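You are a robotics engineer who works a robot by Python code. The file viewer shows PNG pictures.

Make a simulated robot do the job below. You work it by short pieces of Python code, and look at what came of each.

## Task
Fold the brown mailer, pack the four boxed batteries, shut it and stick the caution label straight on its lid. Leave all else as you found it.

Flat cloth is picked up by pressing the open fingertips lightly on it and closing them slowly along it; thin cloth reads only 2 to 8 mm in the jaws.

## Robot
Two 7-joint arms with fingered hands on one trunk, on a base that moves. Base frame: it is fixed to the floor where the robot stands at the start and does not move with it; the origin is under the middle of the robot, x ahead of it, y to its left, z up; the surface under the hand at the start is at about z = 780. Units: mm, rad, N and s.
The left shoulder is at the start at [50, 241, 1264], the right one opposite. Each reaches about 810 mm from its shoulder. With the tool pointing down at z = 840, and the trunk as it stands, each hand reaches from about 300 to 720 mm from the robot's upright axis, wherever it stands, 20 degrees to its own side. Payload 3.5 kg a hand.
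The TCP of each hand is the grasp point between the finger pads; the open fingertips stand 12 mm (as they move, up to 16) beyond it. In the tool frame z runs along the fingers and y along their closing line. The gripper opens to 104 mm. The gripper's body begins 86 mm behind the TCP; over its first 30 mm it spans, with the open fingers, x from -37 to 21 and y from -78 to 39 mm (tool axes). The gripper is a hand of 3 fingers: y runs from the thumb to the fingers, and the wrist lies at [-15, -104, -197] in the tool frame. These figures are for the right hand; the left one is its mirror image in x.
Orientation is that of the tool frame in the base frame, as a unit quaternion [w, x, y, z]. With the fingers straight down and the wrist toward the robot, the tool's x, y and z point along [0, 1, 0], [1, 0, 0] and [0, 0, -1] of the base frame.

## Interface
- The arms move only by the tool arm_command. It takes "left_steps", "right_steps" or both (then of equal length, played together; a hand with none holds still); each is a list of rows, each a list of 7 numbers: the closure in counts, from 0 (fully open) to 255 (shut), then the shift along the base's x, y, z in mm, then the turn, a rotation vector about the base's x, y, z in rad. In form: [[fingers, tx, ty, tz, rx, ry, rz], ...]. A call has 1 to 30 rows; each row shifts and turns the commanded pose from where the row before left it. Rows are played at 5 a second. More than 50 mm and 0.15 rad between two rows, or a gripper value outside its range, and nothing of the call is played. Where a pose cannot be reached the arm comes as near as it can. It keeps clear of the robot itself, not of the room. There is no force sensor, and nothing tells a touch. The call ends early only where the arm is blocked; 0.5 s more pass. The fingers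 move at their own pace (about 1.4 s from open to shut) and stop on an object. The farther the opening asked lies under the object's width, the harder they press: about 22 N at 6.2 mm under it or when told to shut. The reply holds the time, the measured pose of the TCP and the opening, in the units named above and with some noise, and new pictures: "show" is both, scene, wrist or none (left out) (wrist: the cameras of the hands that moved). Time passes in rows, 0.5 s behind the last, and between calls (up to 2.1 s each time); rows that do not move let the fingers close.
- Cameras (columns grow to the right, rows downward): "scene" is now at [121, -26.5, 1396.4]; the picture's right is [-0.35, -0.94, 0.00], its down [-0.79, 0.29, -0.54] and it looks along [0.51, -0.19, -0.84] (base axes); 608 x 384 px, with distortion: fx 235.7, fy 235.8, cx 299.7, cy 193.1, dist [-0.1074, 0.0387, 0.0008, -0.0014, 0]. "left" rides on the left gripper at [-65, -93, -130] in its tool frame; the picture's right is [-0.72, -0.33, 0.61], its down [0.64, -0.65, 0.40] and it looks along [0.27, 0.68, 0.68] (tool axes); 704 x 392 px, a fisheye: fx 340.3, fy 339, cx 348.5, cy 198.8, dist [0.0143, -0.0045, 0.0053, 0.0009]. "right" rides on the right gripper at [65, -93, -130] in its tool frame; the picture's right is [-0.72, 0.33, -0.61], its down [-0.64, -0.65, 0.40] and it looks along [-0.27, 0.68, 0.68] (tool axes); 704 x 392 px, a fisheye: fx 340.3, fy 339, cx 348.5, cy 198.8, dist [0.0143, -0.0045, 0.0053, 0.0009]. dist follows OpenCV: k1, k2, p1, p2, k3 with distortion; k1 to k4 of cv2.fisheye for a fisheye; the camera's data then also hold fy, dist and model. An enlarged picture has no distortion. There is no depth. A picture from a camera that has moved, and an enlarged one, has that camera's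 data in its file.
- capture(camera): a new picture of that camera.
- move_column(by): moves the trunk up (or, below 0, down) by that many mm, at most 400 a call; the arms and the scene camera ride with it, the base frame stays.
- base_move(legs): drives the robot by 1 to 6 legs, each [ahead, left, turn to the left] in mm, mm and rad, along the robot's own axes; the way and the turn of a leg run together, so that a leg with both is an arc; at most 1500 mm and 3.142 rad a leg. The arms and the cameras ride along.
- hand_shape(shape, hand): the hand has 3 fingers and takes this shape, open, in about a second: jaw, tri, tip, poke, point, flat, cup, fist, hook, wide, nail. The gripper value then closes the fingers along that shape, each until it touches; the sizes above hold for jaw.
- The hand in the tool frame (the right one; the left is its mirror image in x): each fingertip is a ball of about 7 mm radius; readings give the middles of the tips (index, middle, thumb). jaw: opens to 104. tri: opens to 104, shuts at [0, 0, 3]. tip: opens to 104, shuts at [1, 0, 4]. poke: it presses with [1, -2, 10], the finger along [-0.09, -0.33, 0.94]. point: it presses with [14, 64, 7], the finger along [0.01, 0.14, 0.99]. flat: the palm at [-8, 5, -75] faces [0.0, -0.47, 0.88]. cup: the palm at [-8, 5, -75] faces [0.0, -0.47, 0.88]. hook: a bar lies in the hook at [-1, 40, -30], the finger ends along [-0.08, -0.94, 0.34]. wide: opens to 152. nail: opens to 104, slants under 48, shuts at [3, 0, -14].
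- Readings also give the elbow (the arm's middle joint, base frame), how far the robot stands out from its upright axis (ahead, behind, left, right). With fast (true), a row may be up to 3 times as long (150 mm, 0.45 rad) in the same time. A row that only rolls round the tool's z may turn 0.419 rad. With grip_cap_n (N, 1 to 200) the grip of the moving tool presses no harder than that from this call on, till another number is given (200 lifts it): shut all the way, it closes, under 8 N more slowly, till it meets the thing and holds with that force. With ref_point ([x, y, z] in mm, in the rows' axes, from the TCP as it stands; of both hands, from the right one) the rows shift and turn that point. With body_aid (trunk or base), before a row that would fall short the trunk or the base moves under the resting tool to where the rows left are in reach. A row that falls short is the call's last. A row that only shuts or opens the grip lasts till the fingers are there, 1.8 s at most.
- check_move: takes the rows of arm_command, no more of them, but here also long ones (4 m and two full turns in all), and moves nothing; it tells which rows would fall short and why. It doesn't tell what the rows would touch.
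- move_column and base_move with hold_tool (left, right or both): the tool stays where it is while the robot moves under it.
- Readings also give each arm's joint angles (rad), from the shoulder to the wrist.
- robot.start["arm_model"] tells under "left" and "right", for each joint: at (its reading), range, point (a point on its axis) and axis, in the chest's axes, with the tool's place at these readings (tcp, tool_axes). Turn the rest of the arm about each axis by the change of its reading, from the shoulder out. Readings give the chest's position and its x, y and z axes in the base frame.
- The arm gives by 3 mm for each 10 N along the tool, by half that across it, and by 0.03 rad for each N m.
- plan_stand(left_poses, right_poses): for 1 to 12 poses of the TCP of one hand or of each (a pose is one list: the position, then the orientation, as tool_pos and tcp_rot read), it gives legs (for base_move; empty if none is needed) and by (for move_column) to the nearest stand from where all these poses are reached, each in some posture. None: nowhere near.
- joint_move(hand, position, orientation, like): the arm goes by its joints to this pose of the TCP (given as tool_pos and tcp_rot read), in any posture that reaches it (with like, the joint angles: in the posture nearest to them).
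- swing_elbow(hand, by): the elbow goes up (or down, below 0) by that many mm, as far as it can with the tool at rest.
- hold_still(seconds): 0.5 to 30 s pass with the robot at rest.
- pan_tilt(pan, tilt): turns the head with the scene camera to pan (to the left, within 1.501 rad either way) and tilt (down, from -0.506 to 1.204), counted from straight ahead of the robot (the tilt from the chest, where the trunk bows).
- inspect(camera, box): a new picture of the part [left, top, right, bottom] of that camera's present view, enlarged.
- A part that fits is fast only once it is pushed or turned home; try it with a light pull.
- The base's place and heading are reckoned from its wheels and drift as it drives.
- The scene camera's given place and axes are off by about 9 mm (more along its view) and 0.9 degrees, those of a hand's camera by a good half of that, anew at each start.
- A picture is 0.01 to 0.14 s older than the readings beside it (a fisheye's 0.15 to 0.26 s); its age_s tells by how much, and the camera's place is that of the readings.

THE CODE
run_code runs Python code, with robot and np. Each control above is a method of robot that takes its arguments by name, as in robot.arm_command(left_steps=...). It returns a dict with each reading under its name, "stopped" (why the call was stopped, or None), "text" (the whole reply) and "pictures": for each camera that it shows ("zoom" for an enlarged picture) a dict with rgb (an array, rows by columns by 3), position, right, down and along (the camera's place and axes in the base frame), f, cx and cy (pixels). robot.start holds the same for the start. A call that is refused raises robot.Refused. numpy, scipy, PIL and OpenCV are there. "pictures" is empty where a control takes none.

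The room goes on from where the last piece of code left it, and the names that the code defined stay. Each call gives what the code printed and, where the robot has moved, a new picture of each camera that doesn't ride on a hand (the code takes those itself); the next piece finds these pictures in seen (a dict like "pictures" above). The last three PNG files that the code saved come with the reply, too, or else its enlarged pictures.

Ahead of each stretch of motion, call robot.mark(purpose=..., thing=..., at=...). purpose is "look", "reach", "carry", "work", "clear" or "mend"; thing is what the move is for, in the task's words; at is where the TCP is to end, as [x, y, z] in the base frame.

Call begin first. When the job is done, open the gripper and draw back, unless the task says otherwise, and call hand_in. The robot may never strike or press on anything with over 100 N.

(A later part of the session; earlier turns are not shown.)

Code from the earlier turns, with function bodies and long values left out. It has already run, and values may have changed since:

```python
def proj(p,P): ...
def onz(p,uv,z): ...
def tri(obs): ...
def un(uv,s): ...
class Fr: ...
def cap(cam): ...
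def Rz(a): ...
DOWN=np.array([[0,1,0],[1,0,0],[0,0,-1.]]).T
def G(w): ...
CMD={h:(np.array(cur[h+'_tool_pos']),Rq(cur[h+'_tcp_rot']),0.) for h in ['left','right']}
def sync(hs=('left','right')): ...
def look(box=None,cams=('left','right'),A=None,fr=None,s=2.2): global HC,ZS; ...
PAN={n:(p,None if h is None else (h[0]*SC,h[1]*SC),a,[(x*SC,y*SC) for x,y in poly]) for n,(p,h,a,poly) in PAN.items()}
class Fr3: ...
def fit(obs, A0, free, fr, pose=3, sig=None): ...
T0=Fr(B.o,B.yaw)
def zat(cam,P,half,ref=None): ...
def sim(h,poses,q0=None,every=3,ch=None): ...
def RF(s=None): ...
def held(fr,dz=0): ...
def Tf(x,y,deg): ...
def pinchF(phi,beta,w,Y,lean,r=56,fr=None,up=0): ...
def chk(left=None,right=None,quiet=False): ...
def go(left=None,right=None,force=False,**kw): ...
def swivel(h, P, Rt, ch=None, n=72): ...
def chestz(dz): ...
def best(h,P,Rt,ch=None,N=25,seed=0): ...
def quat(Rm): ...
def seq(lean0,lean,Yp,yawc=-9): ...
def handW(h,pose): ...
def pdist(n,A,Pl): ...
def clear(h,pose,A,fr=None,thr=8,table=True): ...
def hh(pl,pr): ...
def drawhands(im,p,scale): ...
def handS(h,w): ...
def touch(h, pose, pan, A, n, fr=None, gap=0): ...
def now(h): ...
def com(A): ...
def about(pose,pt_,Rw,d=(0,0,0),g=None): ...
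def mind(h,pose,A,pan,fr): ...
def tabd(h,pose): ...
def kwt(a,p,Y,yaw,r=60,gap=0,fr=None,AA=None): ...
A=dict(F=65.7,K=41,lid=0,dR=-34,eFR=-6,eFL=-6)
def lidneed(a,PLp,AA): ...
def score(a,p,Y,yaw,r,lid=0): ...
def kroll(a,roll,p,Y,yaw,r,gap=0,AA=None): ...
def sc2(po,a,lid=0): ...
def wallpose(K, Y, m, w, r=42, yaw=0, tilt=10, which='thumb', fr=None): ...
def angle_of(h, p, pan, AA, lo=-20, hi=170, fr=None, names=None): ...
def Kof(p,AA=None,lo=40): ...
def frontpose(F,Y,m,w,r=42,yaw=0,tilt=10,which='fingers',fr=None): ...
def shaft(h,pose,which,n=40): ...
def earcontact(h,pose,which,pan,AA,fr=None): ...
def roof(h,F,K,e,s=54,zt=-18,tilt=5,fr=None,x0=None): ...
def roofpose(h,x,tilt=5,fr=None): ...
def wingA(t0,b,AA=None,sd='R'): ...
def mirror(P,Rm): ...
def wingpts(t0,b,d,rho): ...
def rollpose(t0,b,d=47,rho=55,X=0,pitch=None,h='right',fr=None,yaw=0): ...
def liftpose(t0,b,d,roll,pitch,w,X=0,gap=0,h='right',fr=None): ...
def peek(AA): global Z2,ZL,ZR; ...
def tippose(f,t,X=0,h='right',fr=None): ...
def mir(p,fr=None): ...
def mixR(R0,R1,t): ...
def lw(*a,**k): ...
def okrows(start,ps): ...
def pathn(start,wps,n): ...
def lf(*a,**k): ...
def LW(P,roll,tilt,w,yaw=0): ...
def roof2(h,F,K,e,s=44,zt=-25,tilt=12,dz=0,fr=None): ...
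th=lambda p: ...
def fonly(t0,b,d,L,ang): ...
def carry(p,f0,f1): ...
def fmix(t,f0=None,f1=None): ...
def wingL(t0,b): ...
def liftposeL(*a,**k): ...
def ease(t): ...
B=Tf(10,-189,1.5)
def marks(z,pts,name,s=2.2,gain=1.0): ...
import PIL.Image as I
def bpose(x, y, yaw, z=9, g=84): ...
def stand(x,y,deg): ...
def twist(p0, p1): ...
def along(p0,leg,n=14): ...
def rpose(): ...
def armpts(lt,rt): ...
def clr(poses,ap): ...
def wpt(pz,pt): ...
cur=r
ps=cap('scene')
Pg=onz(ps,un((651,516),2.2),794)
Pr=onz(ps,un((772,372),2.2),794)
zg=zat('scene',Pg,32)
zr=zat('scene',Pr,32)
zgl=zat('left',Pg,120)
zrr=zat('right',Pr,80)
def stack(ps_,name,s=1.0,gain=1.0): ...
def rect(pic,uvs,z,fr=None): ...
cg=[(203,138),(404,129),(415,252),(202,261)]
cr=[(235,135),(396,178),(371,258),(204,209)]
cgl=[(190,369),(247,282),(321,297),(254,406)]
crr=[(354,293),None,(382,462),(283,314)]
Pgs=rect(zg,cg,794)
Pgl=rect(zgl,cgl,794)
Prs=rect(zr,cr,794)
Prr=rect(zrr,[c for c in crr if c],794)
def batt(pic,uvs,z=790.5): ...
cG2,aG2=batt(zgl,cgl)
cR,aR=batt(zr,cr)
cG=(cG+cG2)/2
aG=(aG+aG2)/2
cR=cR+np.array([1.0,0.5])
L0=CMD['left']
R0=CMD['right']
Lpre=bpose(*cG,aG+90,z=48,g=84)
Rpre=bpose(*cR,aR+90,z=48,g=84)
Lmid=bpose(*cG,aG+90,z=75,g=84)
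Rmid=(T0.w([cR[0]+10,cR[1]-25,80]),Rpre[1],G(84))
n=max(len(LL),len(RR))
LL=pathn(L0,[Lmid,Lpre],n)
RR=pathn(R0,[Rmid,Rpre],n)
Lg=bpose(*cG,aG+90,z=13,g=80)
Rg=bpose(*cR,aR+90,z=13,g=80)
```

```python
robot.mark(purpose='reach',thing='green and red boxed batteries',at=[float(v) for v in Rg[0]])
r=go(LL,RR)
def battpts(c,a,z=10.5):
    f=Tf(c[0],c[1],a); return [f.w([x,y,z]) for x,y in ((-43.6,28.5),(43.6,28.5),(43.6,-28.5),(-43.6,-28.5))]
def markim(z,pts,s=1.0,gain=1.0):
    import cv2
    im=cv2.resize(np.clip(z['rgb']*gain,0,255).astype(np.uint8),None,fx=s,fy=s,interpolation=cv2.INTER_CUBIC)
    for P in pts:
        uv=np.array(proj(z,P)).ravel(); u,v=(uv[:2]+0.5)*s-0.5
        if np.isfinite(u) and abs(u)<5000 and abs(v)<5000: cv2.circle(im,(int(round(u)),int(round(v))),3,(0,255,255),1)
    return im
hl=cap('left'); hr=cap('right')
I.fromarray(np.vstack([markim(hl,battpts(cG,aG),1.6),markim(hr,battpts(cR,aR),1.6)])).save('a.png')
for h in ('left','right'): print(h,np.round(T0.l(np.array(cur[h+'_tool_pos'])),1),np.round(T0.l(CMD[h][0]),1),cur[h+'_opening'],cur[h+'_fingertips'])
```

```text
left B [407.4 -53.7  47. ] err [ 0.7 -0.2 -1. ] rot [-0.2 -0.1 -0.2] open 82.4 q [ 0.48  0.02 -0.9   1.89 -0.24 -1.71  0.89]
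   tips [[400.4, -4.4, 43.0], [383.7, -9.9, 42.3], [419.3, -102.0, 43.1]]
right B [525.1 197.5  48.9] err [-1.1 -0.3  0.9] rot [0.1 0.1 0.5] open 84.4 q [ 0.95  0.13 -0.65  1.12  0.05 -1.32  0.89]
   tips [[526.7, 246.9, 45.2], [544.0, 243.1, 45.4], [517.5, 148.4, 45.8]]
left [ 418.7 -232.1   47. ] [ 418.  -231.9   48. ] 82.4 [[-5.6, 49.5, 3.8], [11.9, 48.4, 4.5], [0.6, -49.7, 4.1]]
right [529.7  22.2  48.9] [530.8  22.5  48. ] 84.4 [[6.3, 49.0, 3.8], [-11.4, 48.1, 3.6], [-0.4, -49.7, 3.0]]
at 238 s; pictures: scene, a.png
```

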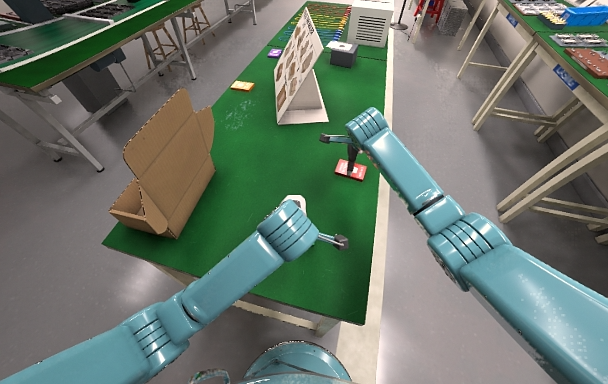

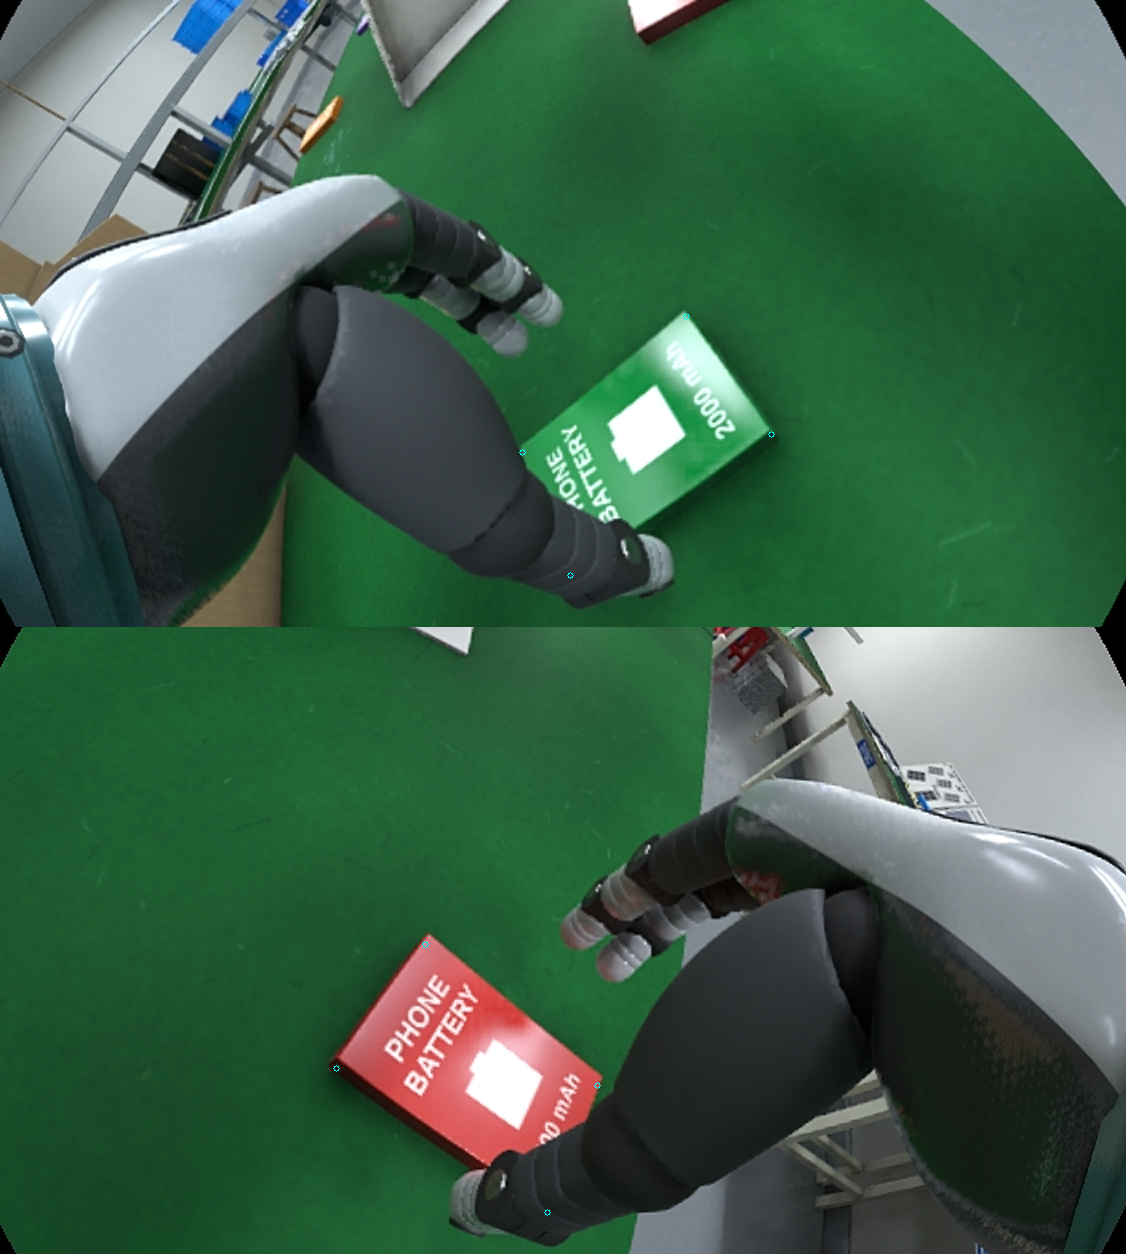

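```python
cR=cR+np.array([0,2.5]); cG=cG+np.array([-0.5,0.5])
Lg=bpose(*cG,aG+90,z=13.5,g=74); Rg=bpose(*cR,aR+90,z=12.8,g=74)
LL=pathn(CMD['left'],[Lg],2)+[(Lg[0],Lg[1],G(40))]
RR=pathn(CMD['right'],[Rg],2)+[(Rg[0],Rg[1],G(40))]
r=go(LL,RR,grip_cap_n=14)
for h in ('left','right'): print(h,np.round(T0.l(np.array(cur[h+'_tool_pos'])),1),np.round(T0.l(CMD[h][0]),1),cur[h+'_opening'],cur[h+'_fingertips'])
hl=cap('left'); hr=cap('right')
I.fromarray(np.vstack([markim(hl,battpts(cG,aG),1.6),markim(hr,battpts(cR,aR),1.6)])).save('a.png')
```

```text
left B [406.4 -52.4  12.6] err [ 0.2  0.6 -0.9] rot [-0.2 -0.1 -0.2] open 52.1 q [ 0.44  0.04 -0.91  1.82 -0.26 -1.6   0.93]
   tips [[402.9, -16.9, 8.8], [386.7, -20.5, 8.4], [414.2, -84.5, 9.0]]
right B [526.4 200.8  11.7] err [ 0.3  0.6 -1.1] rot [0.1 0.1 0.5] open 52.8 q [ 0.93  0.11 -0.65  1.    0.02 -1.2   0.91]
   tips [[525.6, 235.2, 8.0], [542.6, 233.0, 7.2], [521.0, 167.7, 8.7]]
left [ 417.6 -230.7   12.6] [ 417.5 -231.4   13.5] 52.1 [[-5.5, 35.3, 3.7], [11.1, 35.8, 4.1], [0.5, -33.0, 3.7]]
right [531.   25.5  11.7] [530.8  25.   12.8] 52.8 [[6.3, 33.8, 3.8], [-10.8, 34.4, 4.5], [0.1, -33.6, 2.9]]
at 240 s; pictures: scene, a.png
```

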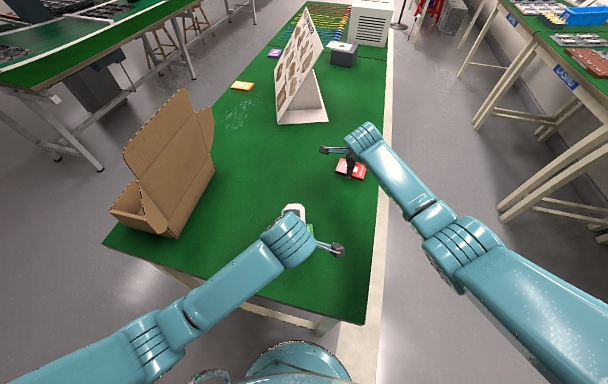

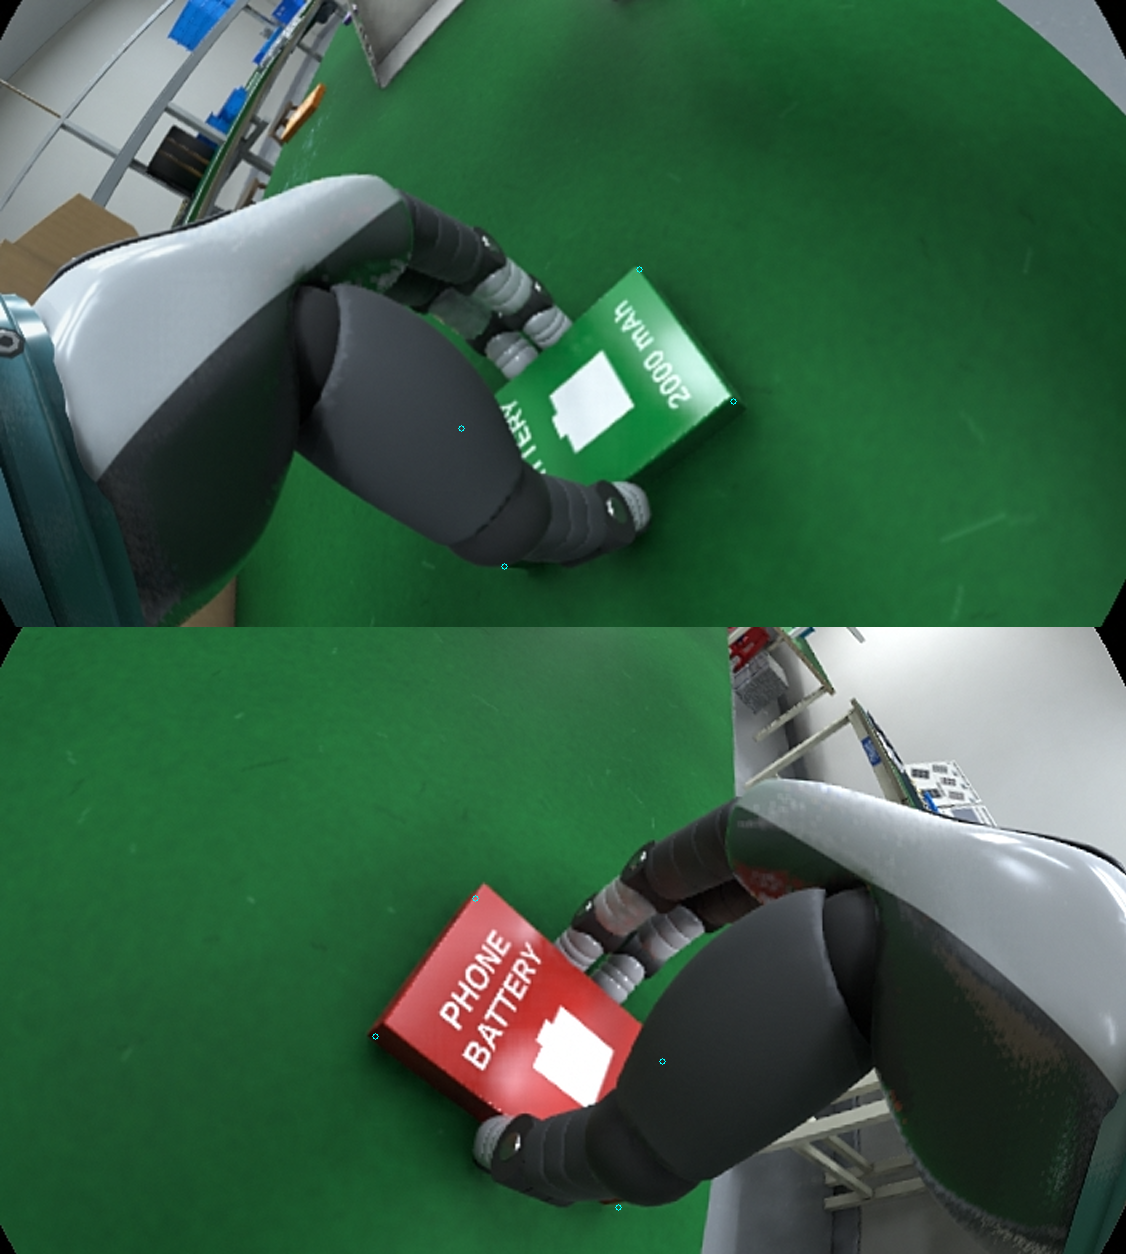

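```python
look([60,70,260,250],[],A,B)
```

```text
at 240 s; pictures: a.png
```

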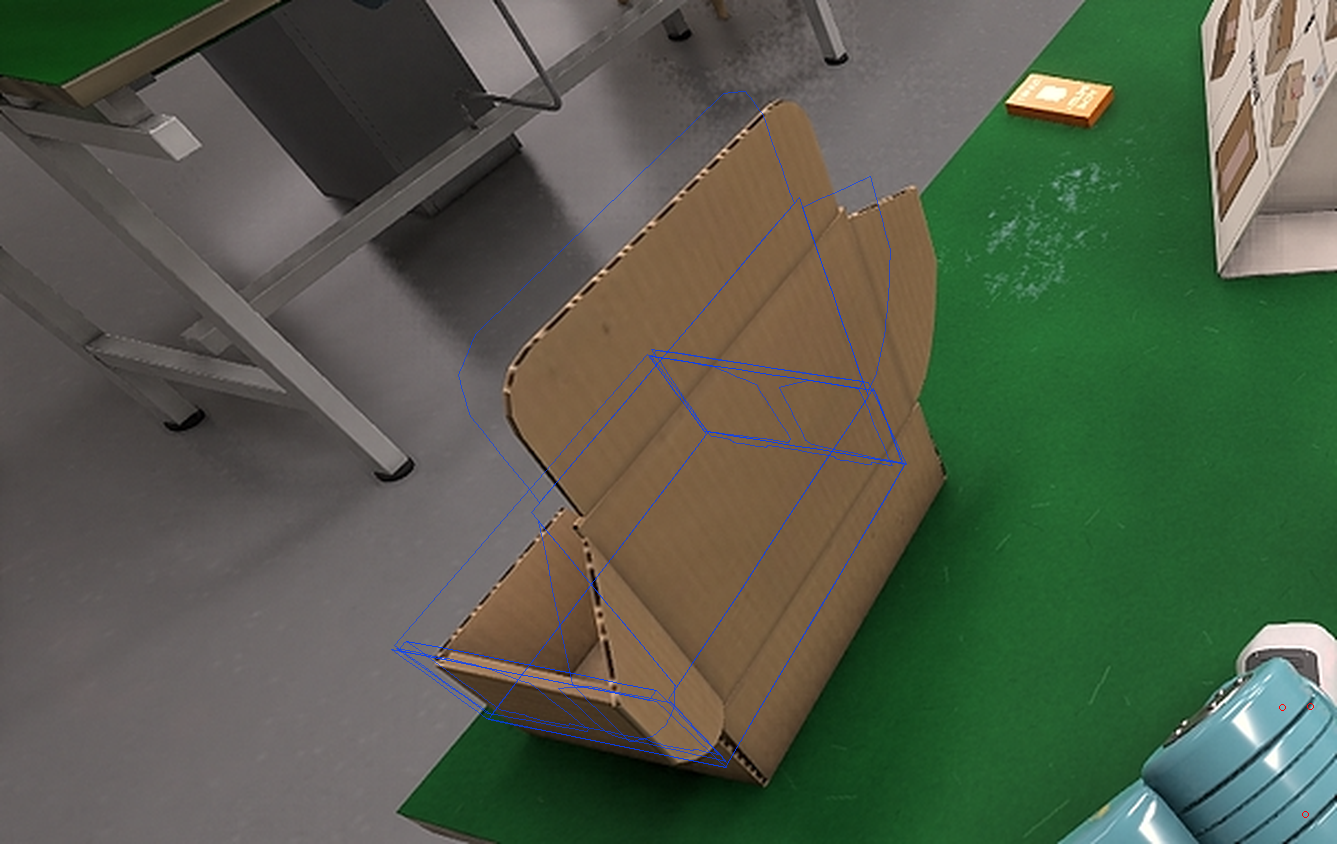

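```python
a=T0.l(onz(ZS,un((767,785),2.2),780)); b=T0.l(onz(ZS,un((946,476),2.2),780)); c=T0.l(onz(ZS,un((398,812),2.2),780))
print(a,b,c, np.degrees(np.arctan2(-(b-a)[0],(b-a)[1])))
print(T0.l(B.w([79,-119,0])),T0.l(B.w([79,119,0])))
oc=[T0.l(onz(ZS,un(u,2.2),791)) for u in ((1030,74),(1114,87),(1090,118),(1006,106))]; print(np.round(oc))
```

```text
[ 119.3234 -312.1134    0.    ] [116.6059 -68.8827   0.    ] [ -74.5753 -374.6284    0.    ] 0.6401148483770963
[  92.088  -305.8912    0.    ] [ 85.8579 -67.9728   0.    ]
[[-28. 441.  11.]
 [ 63. 437.  11.]
 [ 60. 378.  11.]
 [-27. 379.  11.]]
at 240 s; pictures: none, as the robot has not moved
```

```python
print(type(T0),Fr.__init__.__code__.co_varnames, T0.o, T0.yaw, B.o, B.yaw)
def reg(Bn,xy_deg):
    global T0
    x,y,d=xy_deg
    yaw=Bn.yaw-np.radians(d)
    o=Bn.o-Rz(np.degrees(yaw))@np.array([x,y,0.])
    T0=Fr(o,yaw)
mid=(a+b)/2; Bn=Tf(mid[0]-79,mid[1]-0.9,0.64)
reg(Bn,(10,-189,1.5)); B=Tf(10,-189,1.5)
print(T0.o,T0.yaw,B.o,Bn.o,rpose())
Pa=rpose(); Pb=(-462,-200,1.5)
def armpts2(lt,rt,el=(170,340)):
    pts=[]
    for s,t in ((1,lt),(-1,rt)):
        e=np.array([el[0],s*el[1]]); wr=np.array([t[0]-100,t[1]+s*27])
        for k in np.linspace(0,1,6): pts.append([*(e*(1-k)+wr*k),55])
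        pts.append([t[0],t[1],48]); pts.append([t[0]+35,t[1]-s*10,25]); pts.append([t[0]-107,t[1]-s*39,25])
    return np.array(pts)
ap=armpts2((430,110),(430,-110))
print(clr([Pa],ap),clr([Pb],ap))
res=[]
for x in range(-560,200,30):
  for y in range(-860,-500,20):
    for d in range(0,80,10):
        m=(x,y,d); l1=twist(Pa,m); l2=twist(m,Pb)
        c=clr(along(Pa,l1)+along(m,l2),ap)
        if c[0]>55 and c[1]>45 and c[2]>40: res.append((round(np.hypot(*l1[:2])+np.hypot(*l2[:2])),m,np.round(c),l1,l2))
res.sort(key=lambda t:t[0])
for t in res[:4]: print(t)
```

```text
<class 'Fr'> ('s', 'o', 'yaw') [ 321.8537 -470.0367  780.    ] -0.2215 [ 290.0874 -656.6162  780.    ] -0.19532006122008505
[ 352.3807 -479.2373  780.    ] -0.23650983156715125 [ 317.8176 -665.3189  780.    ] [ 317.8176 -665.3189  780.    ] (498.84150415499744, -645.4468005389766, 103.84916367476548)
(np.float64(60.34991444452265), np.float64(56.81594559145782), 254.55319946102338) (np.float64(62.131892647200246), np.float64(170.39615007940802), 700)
at 240 s; pictures: none, as the robot has not moved
```

```python
res=[]
for x in range(-560,400,40):
  for y in range(-900,-400,25):
    for d in range(0,110,10):
        m=(x,y,d); l1=twist(Pa,m); l2=twist(m,Pb)
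        c=clr(along(Pa,l1)+along(m,l2),ap)
        if c[1]>40 and c[2]>20: res.append((round(np.hypot(*l1[:2])+np.hypot(*l2[:2])),m,np.round(c),np.round(l1,3),np.round(l2,3)))
res.sort(key=lambda t:-min(t[2][0],58)+t[0]/100)
for t in res[:6]: print(t)
# three legs
best3=[]
rng=np.random.default_rng(0)
for k in range(5000):
    m1=(rng.uniform(0,450),rng.uniform(-880,-680),rng.uniform(50,105)); m2=(rng.uniform(-560,-250),rng.uniform(-760,-450),rng.uniform(0,50))
    ls=[twist(Pa,m1),twist(m1,m2),twist(m2,Pb)]
    c=clr(along(Pa,ls[0],7)+along(m1,ls[1],9)+along(m2,ls[2],9),ap)
    if c[0]>57 and c[1]>50 and c[2]>40: best3.append((round(sum(np.hypot(*l[:2]) for l in ls)),np.round(m1),np.round(m2),np.round(c),ls))
best3.sort(key=lambda t:t[0])
for t in best3[:3]: print(t)
```

```text
(1553, (-480, -625, 0), array([60., 57., 27.]), array([-676.415,  901.596,   -1.813]), array([ 23.562, 424.74 ,   0.026]))
(1514, (-400, -700, 10), array([57., 57., 31.]), array([-601.244,  811.095,   -1.638]), array([-11.605, 504.158,  -0.148]))
(1507, (-440, -625, 0), array([55., 57., 37.]), array([-648.016,  865.346,   -1.813]), array([-16.436, 425.264,   0.026]))
(1531, (-440, -650, 0), array([55., 57., 25.]), array([-670.673,  847.597,   -1.813]), array([-16.108, 450.262,   0.026]))
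(1483, (-440, -600, 0), array([54., 57., 48.]), array([-625.36 ,  883.095,   -1.813]), array([-16.763, 400.265,   0.026]))
(1555, (-440, -700, 10), array([52., 57., 22.]), array([-625.719,  848.675,   -1.638]), array([ 28.231, 500.147,  -0.148]))
(1470, array([ 381., -795.,   65.]), array([-394., -658.,   15.]), array([59., 57., 75.]), [[-163.176124574985, 104.4991365014298, -0.6767819354277185], [-519.4692508360451, 625.1313882985202, -0.8668804721109156], [0.17995504499425044, 463.7671793380992, -0.24266748524860238]])
(1490, array([ 317., -815.,   67.]), array([-450., -606.,    9.]), array([60., 57., 61.]), [[-185.8606568856567, 170.9233232663132, -0.6354608319256951], [-493.60674854021516, 667.4615078502768, -1.0167822963236353], [25.548426695444984, 406.129954127213, -0.13408676453790602]])
(1495, array([ 279., -814.,   55.]), array([-385., -717.,   14.]), array([59., 57., 65.]), [[-211.25006296390703, 191.20106170945854, -0.8451771181366247], [-500.4924893847373, 468.96353168236107, -0.7178449279306895], [-5.41174038123988, 523.886475621962, -0.22330784671992218]])
at 240 s; pictures: none, as the robot has not moved
```

```python
Rf=RF()
def carrypose(h,x=430,y=110,z=135,yaw=15,g=None,f=None):
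    f=f or RF(); s=1 if h=='left' else -1
    return (f.w([x,s*y,780+z]),f.R@Rz(-s*yaw)@DOWN,CMD[h][2] if g is None else g)
Lc=carrypose('left'); Rc=carrypose('right')
L0=CMD['left']; R0=CMD['right']
L1=(L0[0]+[0,0,25],L0[1],L0[2]); R1=(R0[0]+[0,0,25],R0[1],R0[2])
LL=pathn(L0,[L1],2)+pathn(L1,[Lc],7); RR=pathn(R0,[R1],2)+pathn(R1,[Rc],7)
sim('left',LL); sim('right',RR)
print([clear('left',q,A,B,thr=40) for q in LL[-2:]])
if chk(LL,RR):
    robot.mark(purpose='carry',thing='green and red boxed batteries',at=[float(v) for v in B.w([0,-50,15])])
    r=go(LL,RR)
    hl=cap('left'); hr=cap('right')
    I.fromarray(np.vstack([markim(hl,[],1.6),markim(hr,[],1.6)])).save('a.png')
    print(cur['left_opening'],cur['right_opening'],Rf.l(np.array(cur['left_elbow'])),Rf.l(np.array(cur['right_elbow'])))
```

```text
0 [ 0.46  0.04 -0.9   1.85 -0.25 -1.64  0.91] err 0.000 reach 396
3 [ 0.48  0.12 -0.83  2.03 -0.13 -1.72  0.78] err 0.000 reach 356
6 [ 0.51  0.25 -0.71  2.21  0.09 -1.78  0.63] err 0.000 reach 312
8 [ 0.54  0.32 -0.59  2.3   0.26 -1.82  0.53] err 0.000 reach 291
0 [ 0.94  0.11 -0.65  1.03  0.03 -1.24  0.9 ] err 0.000 reach 534
3 [ 0.79  0.25 -0.65  1.54  0.12 -1.47  0.79] err 0.000 reach 456
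6 [ 0.65  0.39 -0.66  2.04  0.26 -1.66  0.69] err 0.000 reach 353
8 [ 0.6   0.44 -0.67  2.3   0.35 -1.77  0.65] err 0.000 reach 289
[[], []]
9 rows: ['every row is in reach']
left B [276.8 -73.  133.8] err [-0.5 -0.4 -1.2] rot [ 0.  0. -0.] open 51.8 q [ 0.57  0.38 -0.64  2.3   0.3  -1.8   0.6 ]
   tips [[284.0, -38.8, 130.1], [267.7, -38.1, 129.6], [274.8, -105.9, 130.1]]
right B [492.8 -24.9 135.5] err [0.6 0.6 0.5] rot [-0.1  0.1 -0.1] open 52.6 q [ 0.62  0.46 -0.69  2.31  0.36 -1.77  0.67]
   tips [[471.8, 2.2, 131.7], [486.7, 10.6, 130.9], [507.5, -54.6, 133.0]]
51.8 52.6 [213.1591 337.4954 941.8   ] [ 215.555  -355.1265  955.1   ]
at 243 s; pictures: scene, a.png
```

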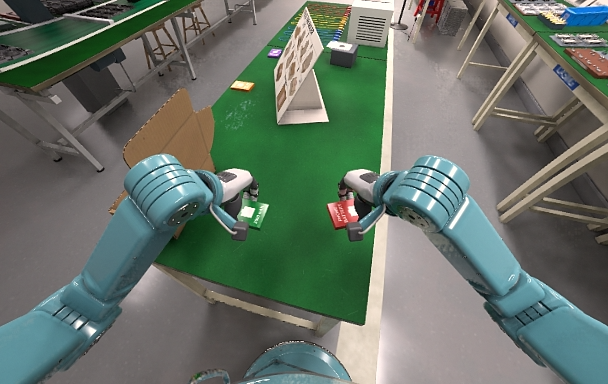

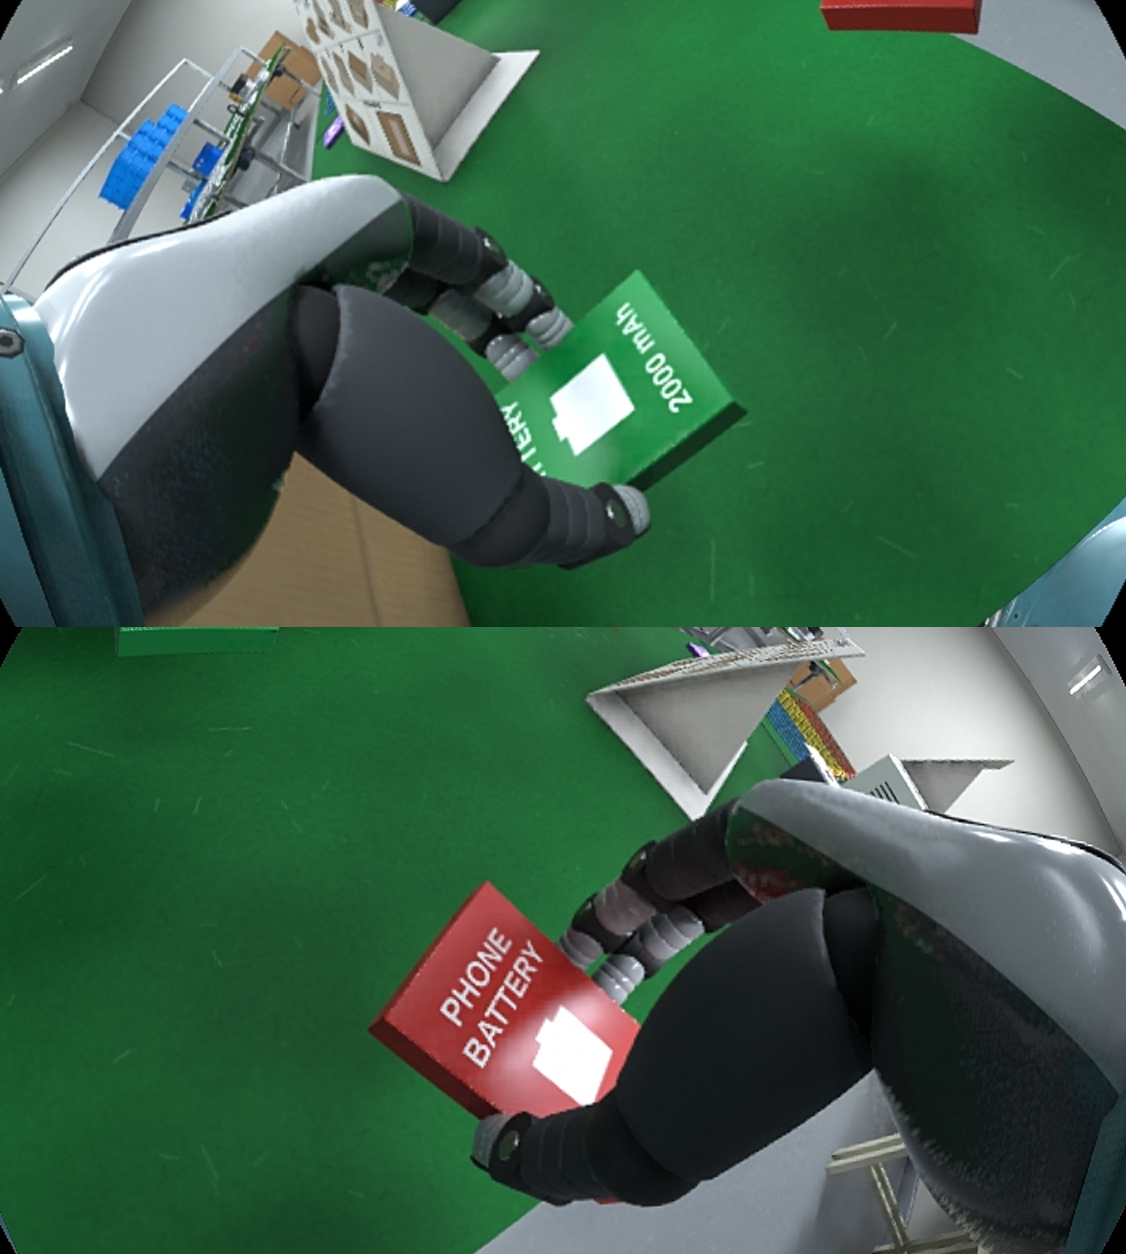

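```python
ap=armpts2((430,110),(430,-110),el=(215,340))
m=(-455,-615,1.5); l1=twist(Pa,m); l2=twist(m,Pb)
print(clr(along(Pa,l1,30)+along(m,l2),ap),l1,l2)
r=robot.base_move(legs=[l1]); print(r['stopped'])
g_={h:CMD[h][2] for h in CMD}
cur=r; sync()
print({h:CMD[h][2] for h in CMD},g_)
print(rpose())
ps=cap('scene'); 
look([0,40,300,260],[],A,B)
```

```text
(np.float64(44.81549927500254), np.float64(56.81594559145782), np.float64(41.09310587930361)) [-635.3044320447298, 890.7577870554397, -1.7863298927872364] [3.8658322729384587, 415.0410285030114, 0.0]
None
{'left': np.float64(157.0), 'right': np.float64(157.0)} {'left': np.float64(157.0), 'right': np.float64(157.0)}
(-462.2073600916629, -610.0456631249897, 2.435633936609764)
at 248 s; pictures: scene, a.png
```

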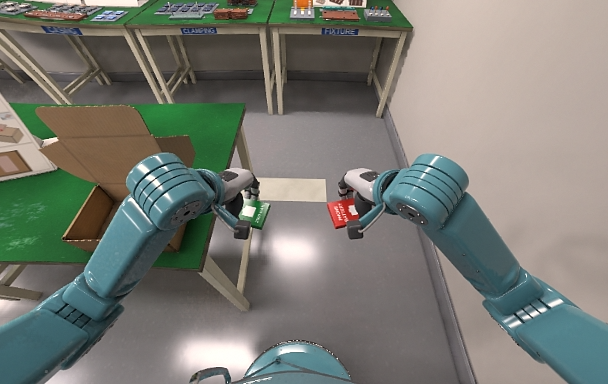

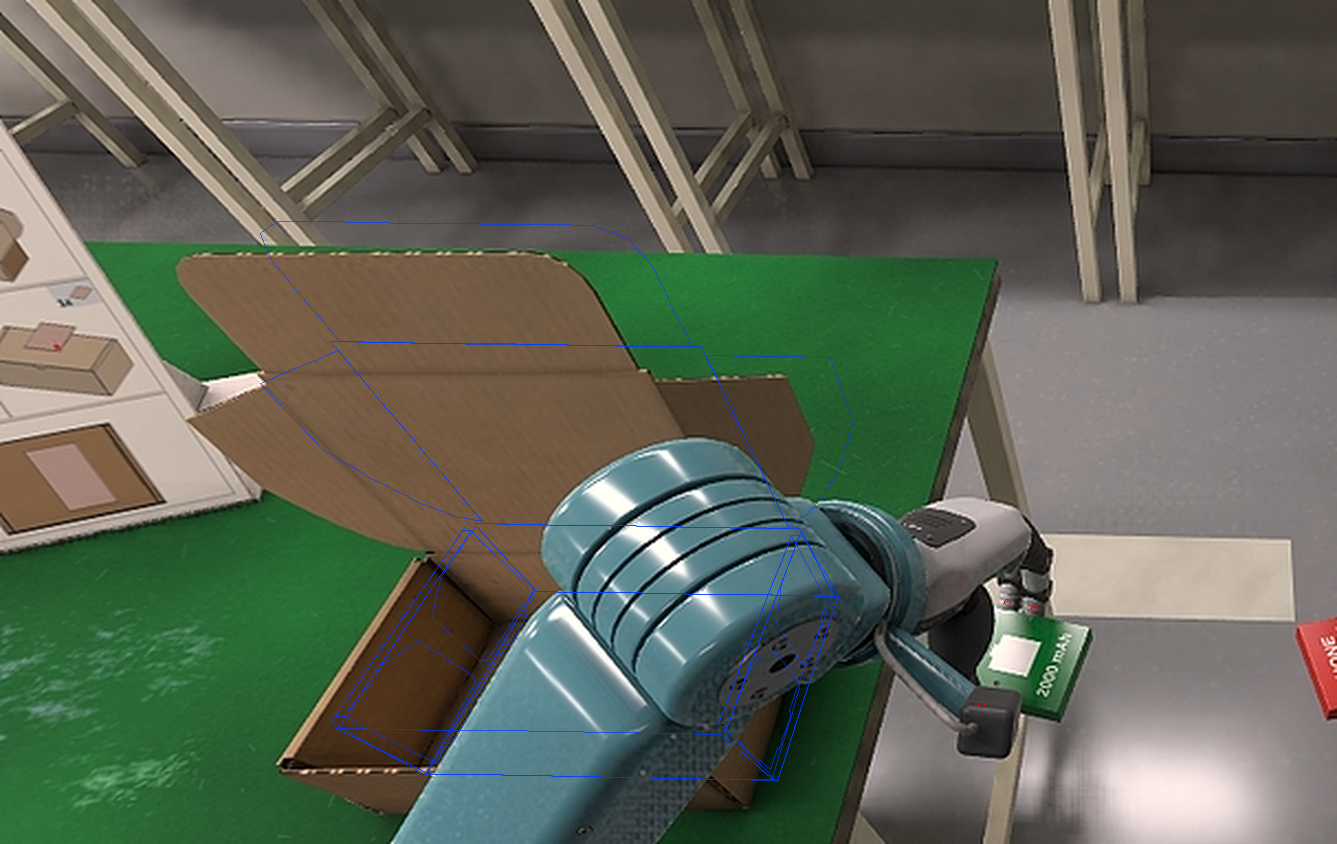

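```python
for k in ('base','F','K','lid','tuck','dL','dR'):
    print(k,PAN[k])
```

```text
base (None, None, None, [(-77.532, -121.268), (77.532, -121.268), (77.532, 121.268), (-77.532, 121.268)])
F ('base', (-77.532, 0.0), (0, 1), [(-77.532, -118.286), (-154.07, -118.286), (-154.07, 118.286), (-77.532, 118.286)])
K ('base', (77.532, 0.0), (0, -1), [(77.532, -118.286), (154.567, -118.286), (154.567, 118.286), (77.532, 118.286)])
lid ('K', (154.567, 0.0), (0, -1), [(154.567, -110.831), (303.17, -110.831), (303.17, 110.831), (154.567, 110.831)])
tuck ('lid', (303.17, 0.0), (0, -1), [(303.17, -105.364), (353.864, -105.364), (368.774, -99.4), (375.73199999999997, -84.49), (375.73199999999997, 84.49), (368.774, 99.4), (353.864, 105.364), (303.17, 105.364)])
dL ('lid', (0.0, 110.831), (1, 0), [(157.052, 110.831), (161.028, 126.238), (173.95, 144.13), (194.824, 162.022), (220.668, 177.926), (272.853, 177.926), (297.206, 110.831)])
dR ('lid', (0.0, -110.831), (-1, 0), [(157.052, -110.831), (161.028, -126.238), (173.95, -144.13), (194.824, -162.022), (220.668, -177.926), (272.853, -177.926), (297.206, -110.831)])
at 248 s; pictures: none, as the robot has not moved
```

```python
obs=[(ZS,2.2,'lid',(303.17,110.83),(260,372)),(ZS,2.2,'lid',(303.17,-110.83),(649,370)),(ZS,2.2,'F',(-154.07,118.29),(279,770)),
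     (ZS,2.2,'base',(-77.5,-121.3),(749,808)),(ZS,2.2,'dL',(272.85,177.9),(189,418)),(ZS,2.2,'dR',(272.85,-177.9),(787,376)),(ZS,2.2,'K',(154.57,118.29),(424,552))]
out=fit(obs,A,[],B)
print(out)
```

```text
res [3.2 0.8 1.8 6.2 2.2 4.1 2.3]
pose in T [ -13.5 -168.9    0. ] yaw 3.7 pitch,roll [0. 0.] {'F': 87.2, 'K': 86.2, 'lid': -2.4, 'dR': -34.6, 'eFR': 90.0, 'eFL': 90.0, 'eKR': 90.0, 'oR': 90.0, 'tR': 90.0, 'iR': 90.0, 'eKL': 90.0, 'oL': 90.0, 'tL': 90.0, 'iL': 90.0}
(<Fr3 object at 0x7f8122d64670>, {'F': np.float64(87.24942086308259), 'K': np.float64(86.21251341975055), 'lid': np.float64(-2.432450367526066), 'dR': -34.6, 'eFR': 90, 'eFL': 90, 'eKR': 90, 'oR': 90, 'tR': 90, 'iR': 90, 'eKL': 90, 'oL': 90, 'tL': 90, 'iL': 90})
at 248 s; pictures: none, as the robot has not moved
```

```python
reg(Tf(-13.5,-168.9,3.7),(10,-189,1.5)); B=Tf(10,-189,1.5)
Pa=rpose(); print(Pa)
o=T0.l(B.w([-470,0,0])); Pb=(o[0],o[1],1.5)
l2=twist(Pa,Pb); print(l2, clr(along(Pa,l2),ap))
def drive(legs):
    global cur
    r=robot.base_move(legs=legs); 
    if r['stopped']: print('STOPPED',r['stopped'])
    cur=r; sync(); print(np.round(rpose(),1))
drive([l2])
look([150,70,450,290],['left','right'],A,B)
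```

```text
(-455.3112407559354, -612.595609420811, 0.23563393660976434)
[1.7021573975544626, 411.3221884210115, 0.02206735075663895] (np.float64(60.00077782823503), np.float64(135.0501757378052), np.float64(287.404390579189))
[-457.1 -194.6    1.7]
at 251 s; pictures: scene, a.png, b.png, c.png
```

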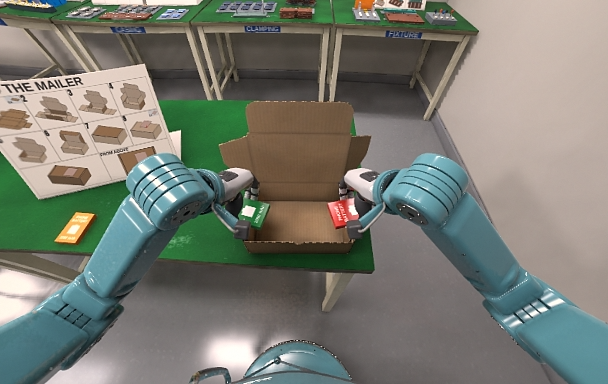

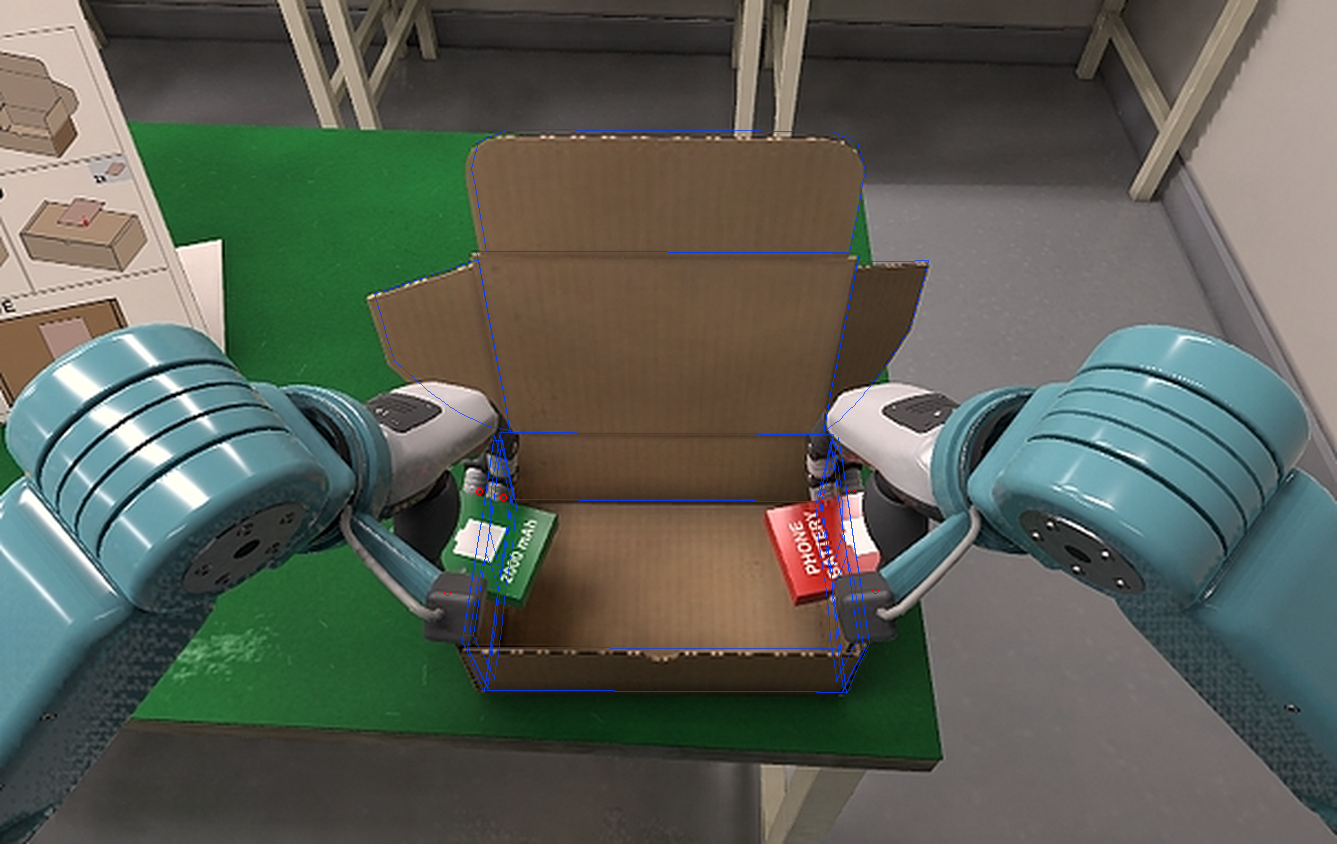

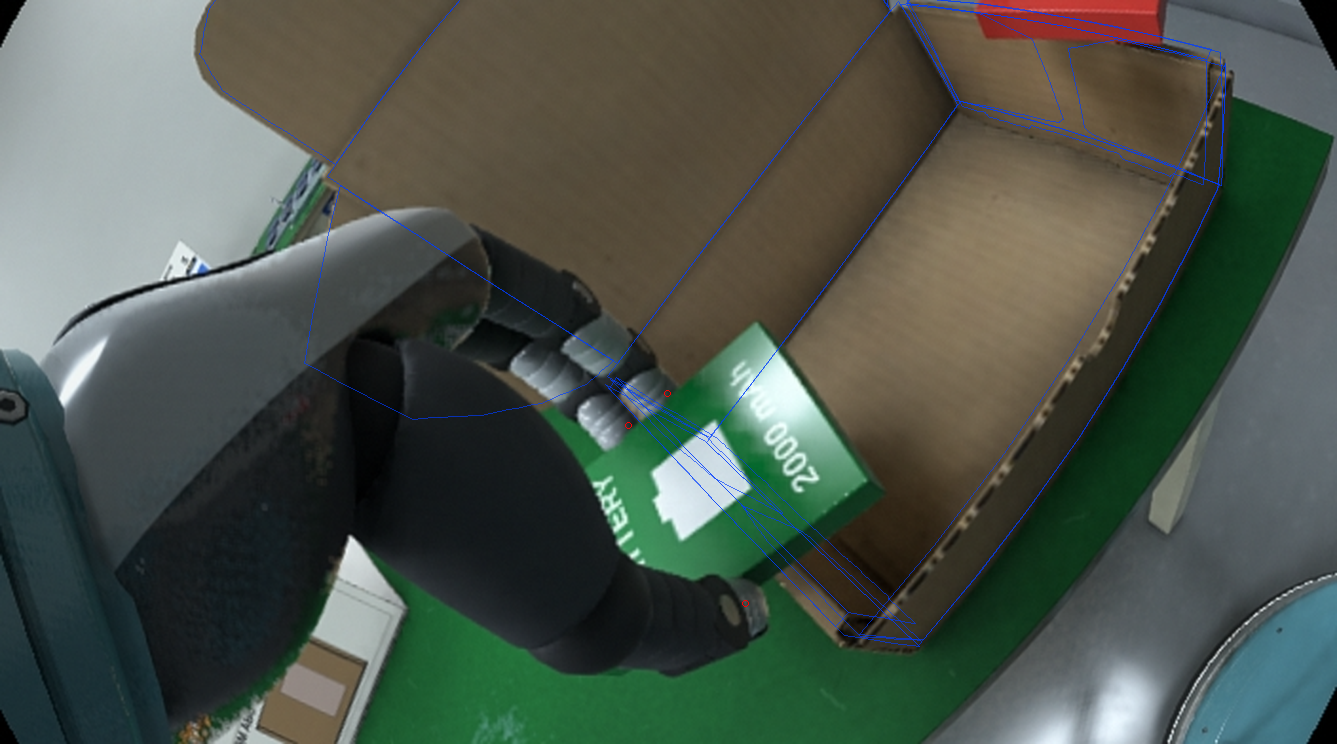

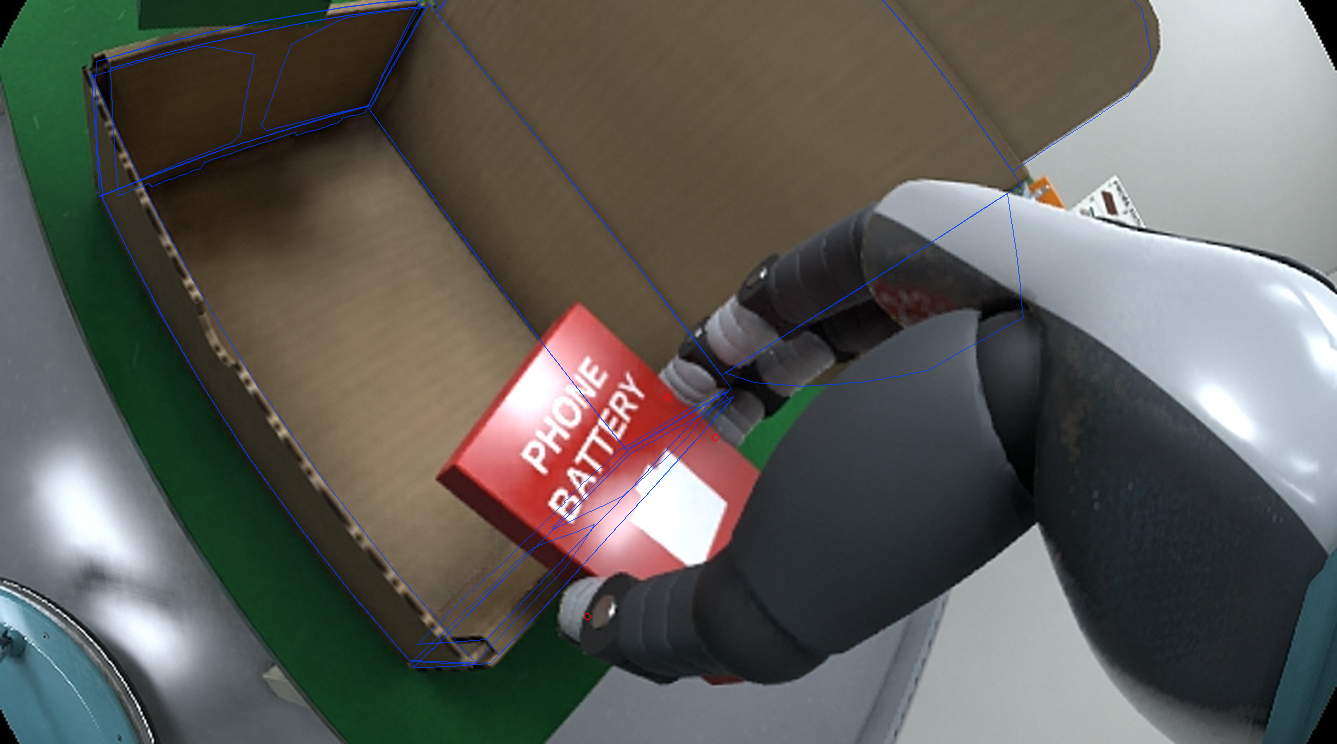

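```python
z1=zat('right',B.w([10,113,10]),70); z2=zat('left',B.w([10,-113,10]),70)
I.fromarray(np.hstack([markim(z1,[],1.0,2.0),markim(z2,[],1.0,1.3)])).save('a.png')
def placeseq(h,zrel,Y,X=5,back=None,gopen=72):
    s=1 if h=='left' else -1
    P0_=CMD[h]; g=P0_[2]; Rm=B.R@DOWN
    over=(B.w([X-3,Y,108]),Rm,g); low=(B.w([X,Y,zrel+8]),Rm,g); dn=(B.w([X,Y,zrel]),Rm,g)
    seq=pathn(P0_,[over],3)+pathn(over,[low],2)+[dn]
    rel=(dn[0],Rm,G(gopen))
    up=(B.w([X-3,Y,105]),Rm,G(gopen))
    seq2=[rel]+pathn(rel,[up],2)+pathn(up,[back],3)
    return seq,seq2
Lc=carrypose('left',g=G(76)); Rc=carrypose('right',g=G(76))
Ra,Rb=placeseq('right',14.3,-52,back=Rc); La,Lb=placeseq('left',14.8,52,back=Lc)
for q in Ra+Rb: print(clear('right',q,A,B,thr=7),end=';')
print()
sim('right',Ra+Rb); sim('left',La+Lb)
print(len(Ra),len(Rb))
```

```text
[];[];[];[];[];['base+:mid0 1', 'TABLE:mid0 3'];['base+:mid0 1', 'TABLE:mid0 3'];[];[];[];[];[];
0 [ 0.64  0.37 -0.75  2.23  0.25 -1.79  0.74] err 0.000 reach 308
3 [ 0.62  0.24 -0.87  1.95  0.03 -1.67  0.89] err 0.000 reach 373
6 [ 0.56  0.26 -0.9   1.84 -0.02 -1.51  0.93] err 0.001 reach 397
9 [ 0.66  0.29 -0.8   2.12  0.15 -1.79  0.8 ] err 0.000 reach 333
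11 [ 0.63  0.44 -0.7   2.3   0.35 -1.77  0.67] err 0.000 reach 291
0 [ 0.6   0.29 -0.71  2.22  0.18 -1.81  0.67] err 0.000 reach 311
3 [ 0.59  0.16 -0.83  1.93 -0.04 -1.67  0.84] err 0.000 reach 379
6 [ 0.53  0.18 -0.86  1.82 -0.08 -1.51  0.87] err 0.001 reach 403
9 [ 0.62  0.22 -0.76  2.11  0.09 -1.8   0.73] err 0.000 reach 337
11 [ 0.57  0.39 -0.63  2.3   0.31 -1.79  0.59] err 0.000 reach 289
6 6
at 251 s; pictures: a.png
```

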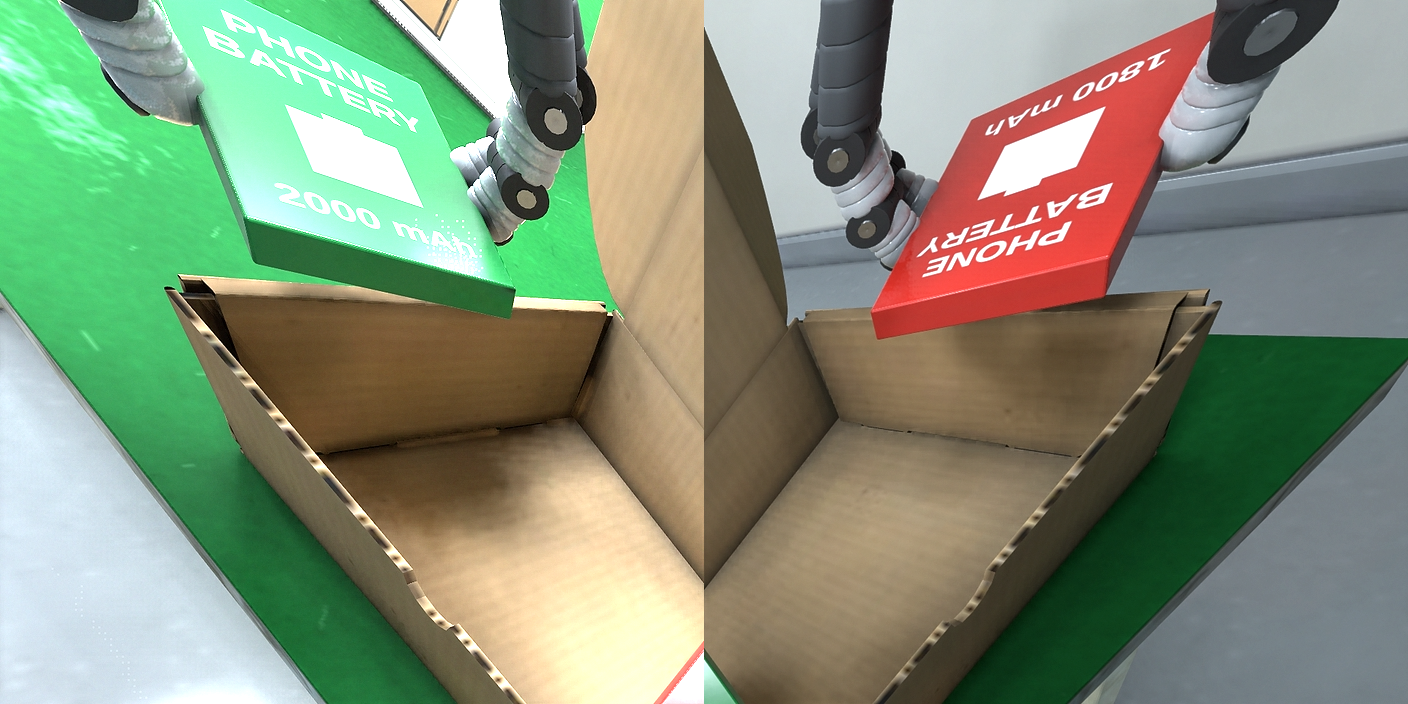

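```python
z1=zat('right',B.w([15,111,2]),26); z2=zat('left',B.w([15,-111,2]),26)
I.fromarray(np.hstack([markim(z1,[],1.0,2.6),markim(z2,[],1.0,1.6)])).save('a.png')
```

```text
at 251 s; pictures: a.png
```

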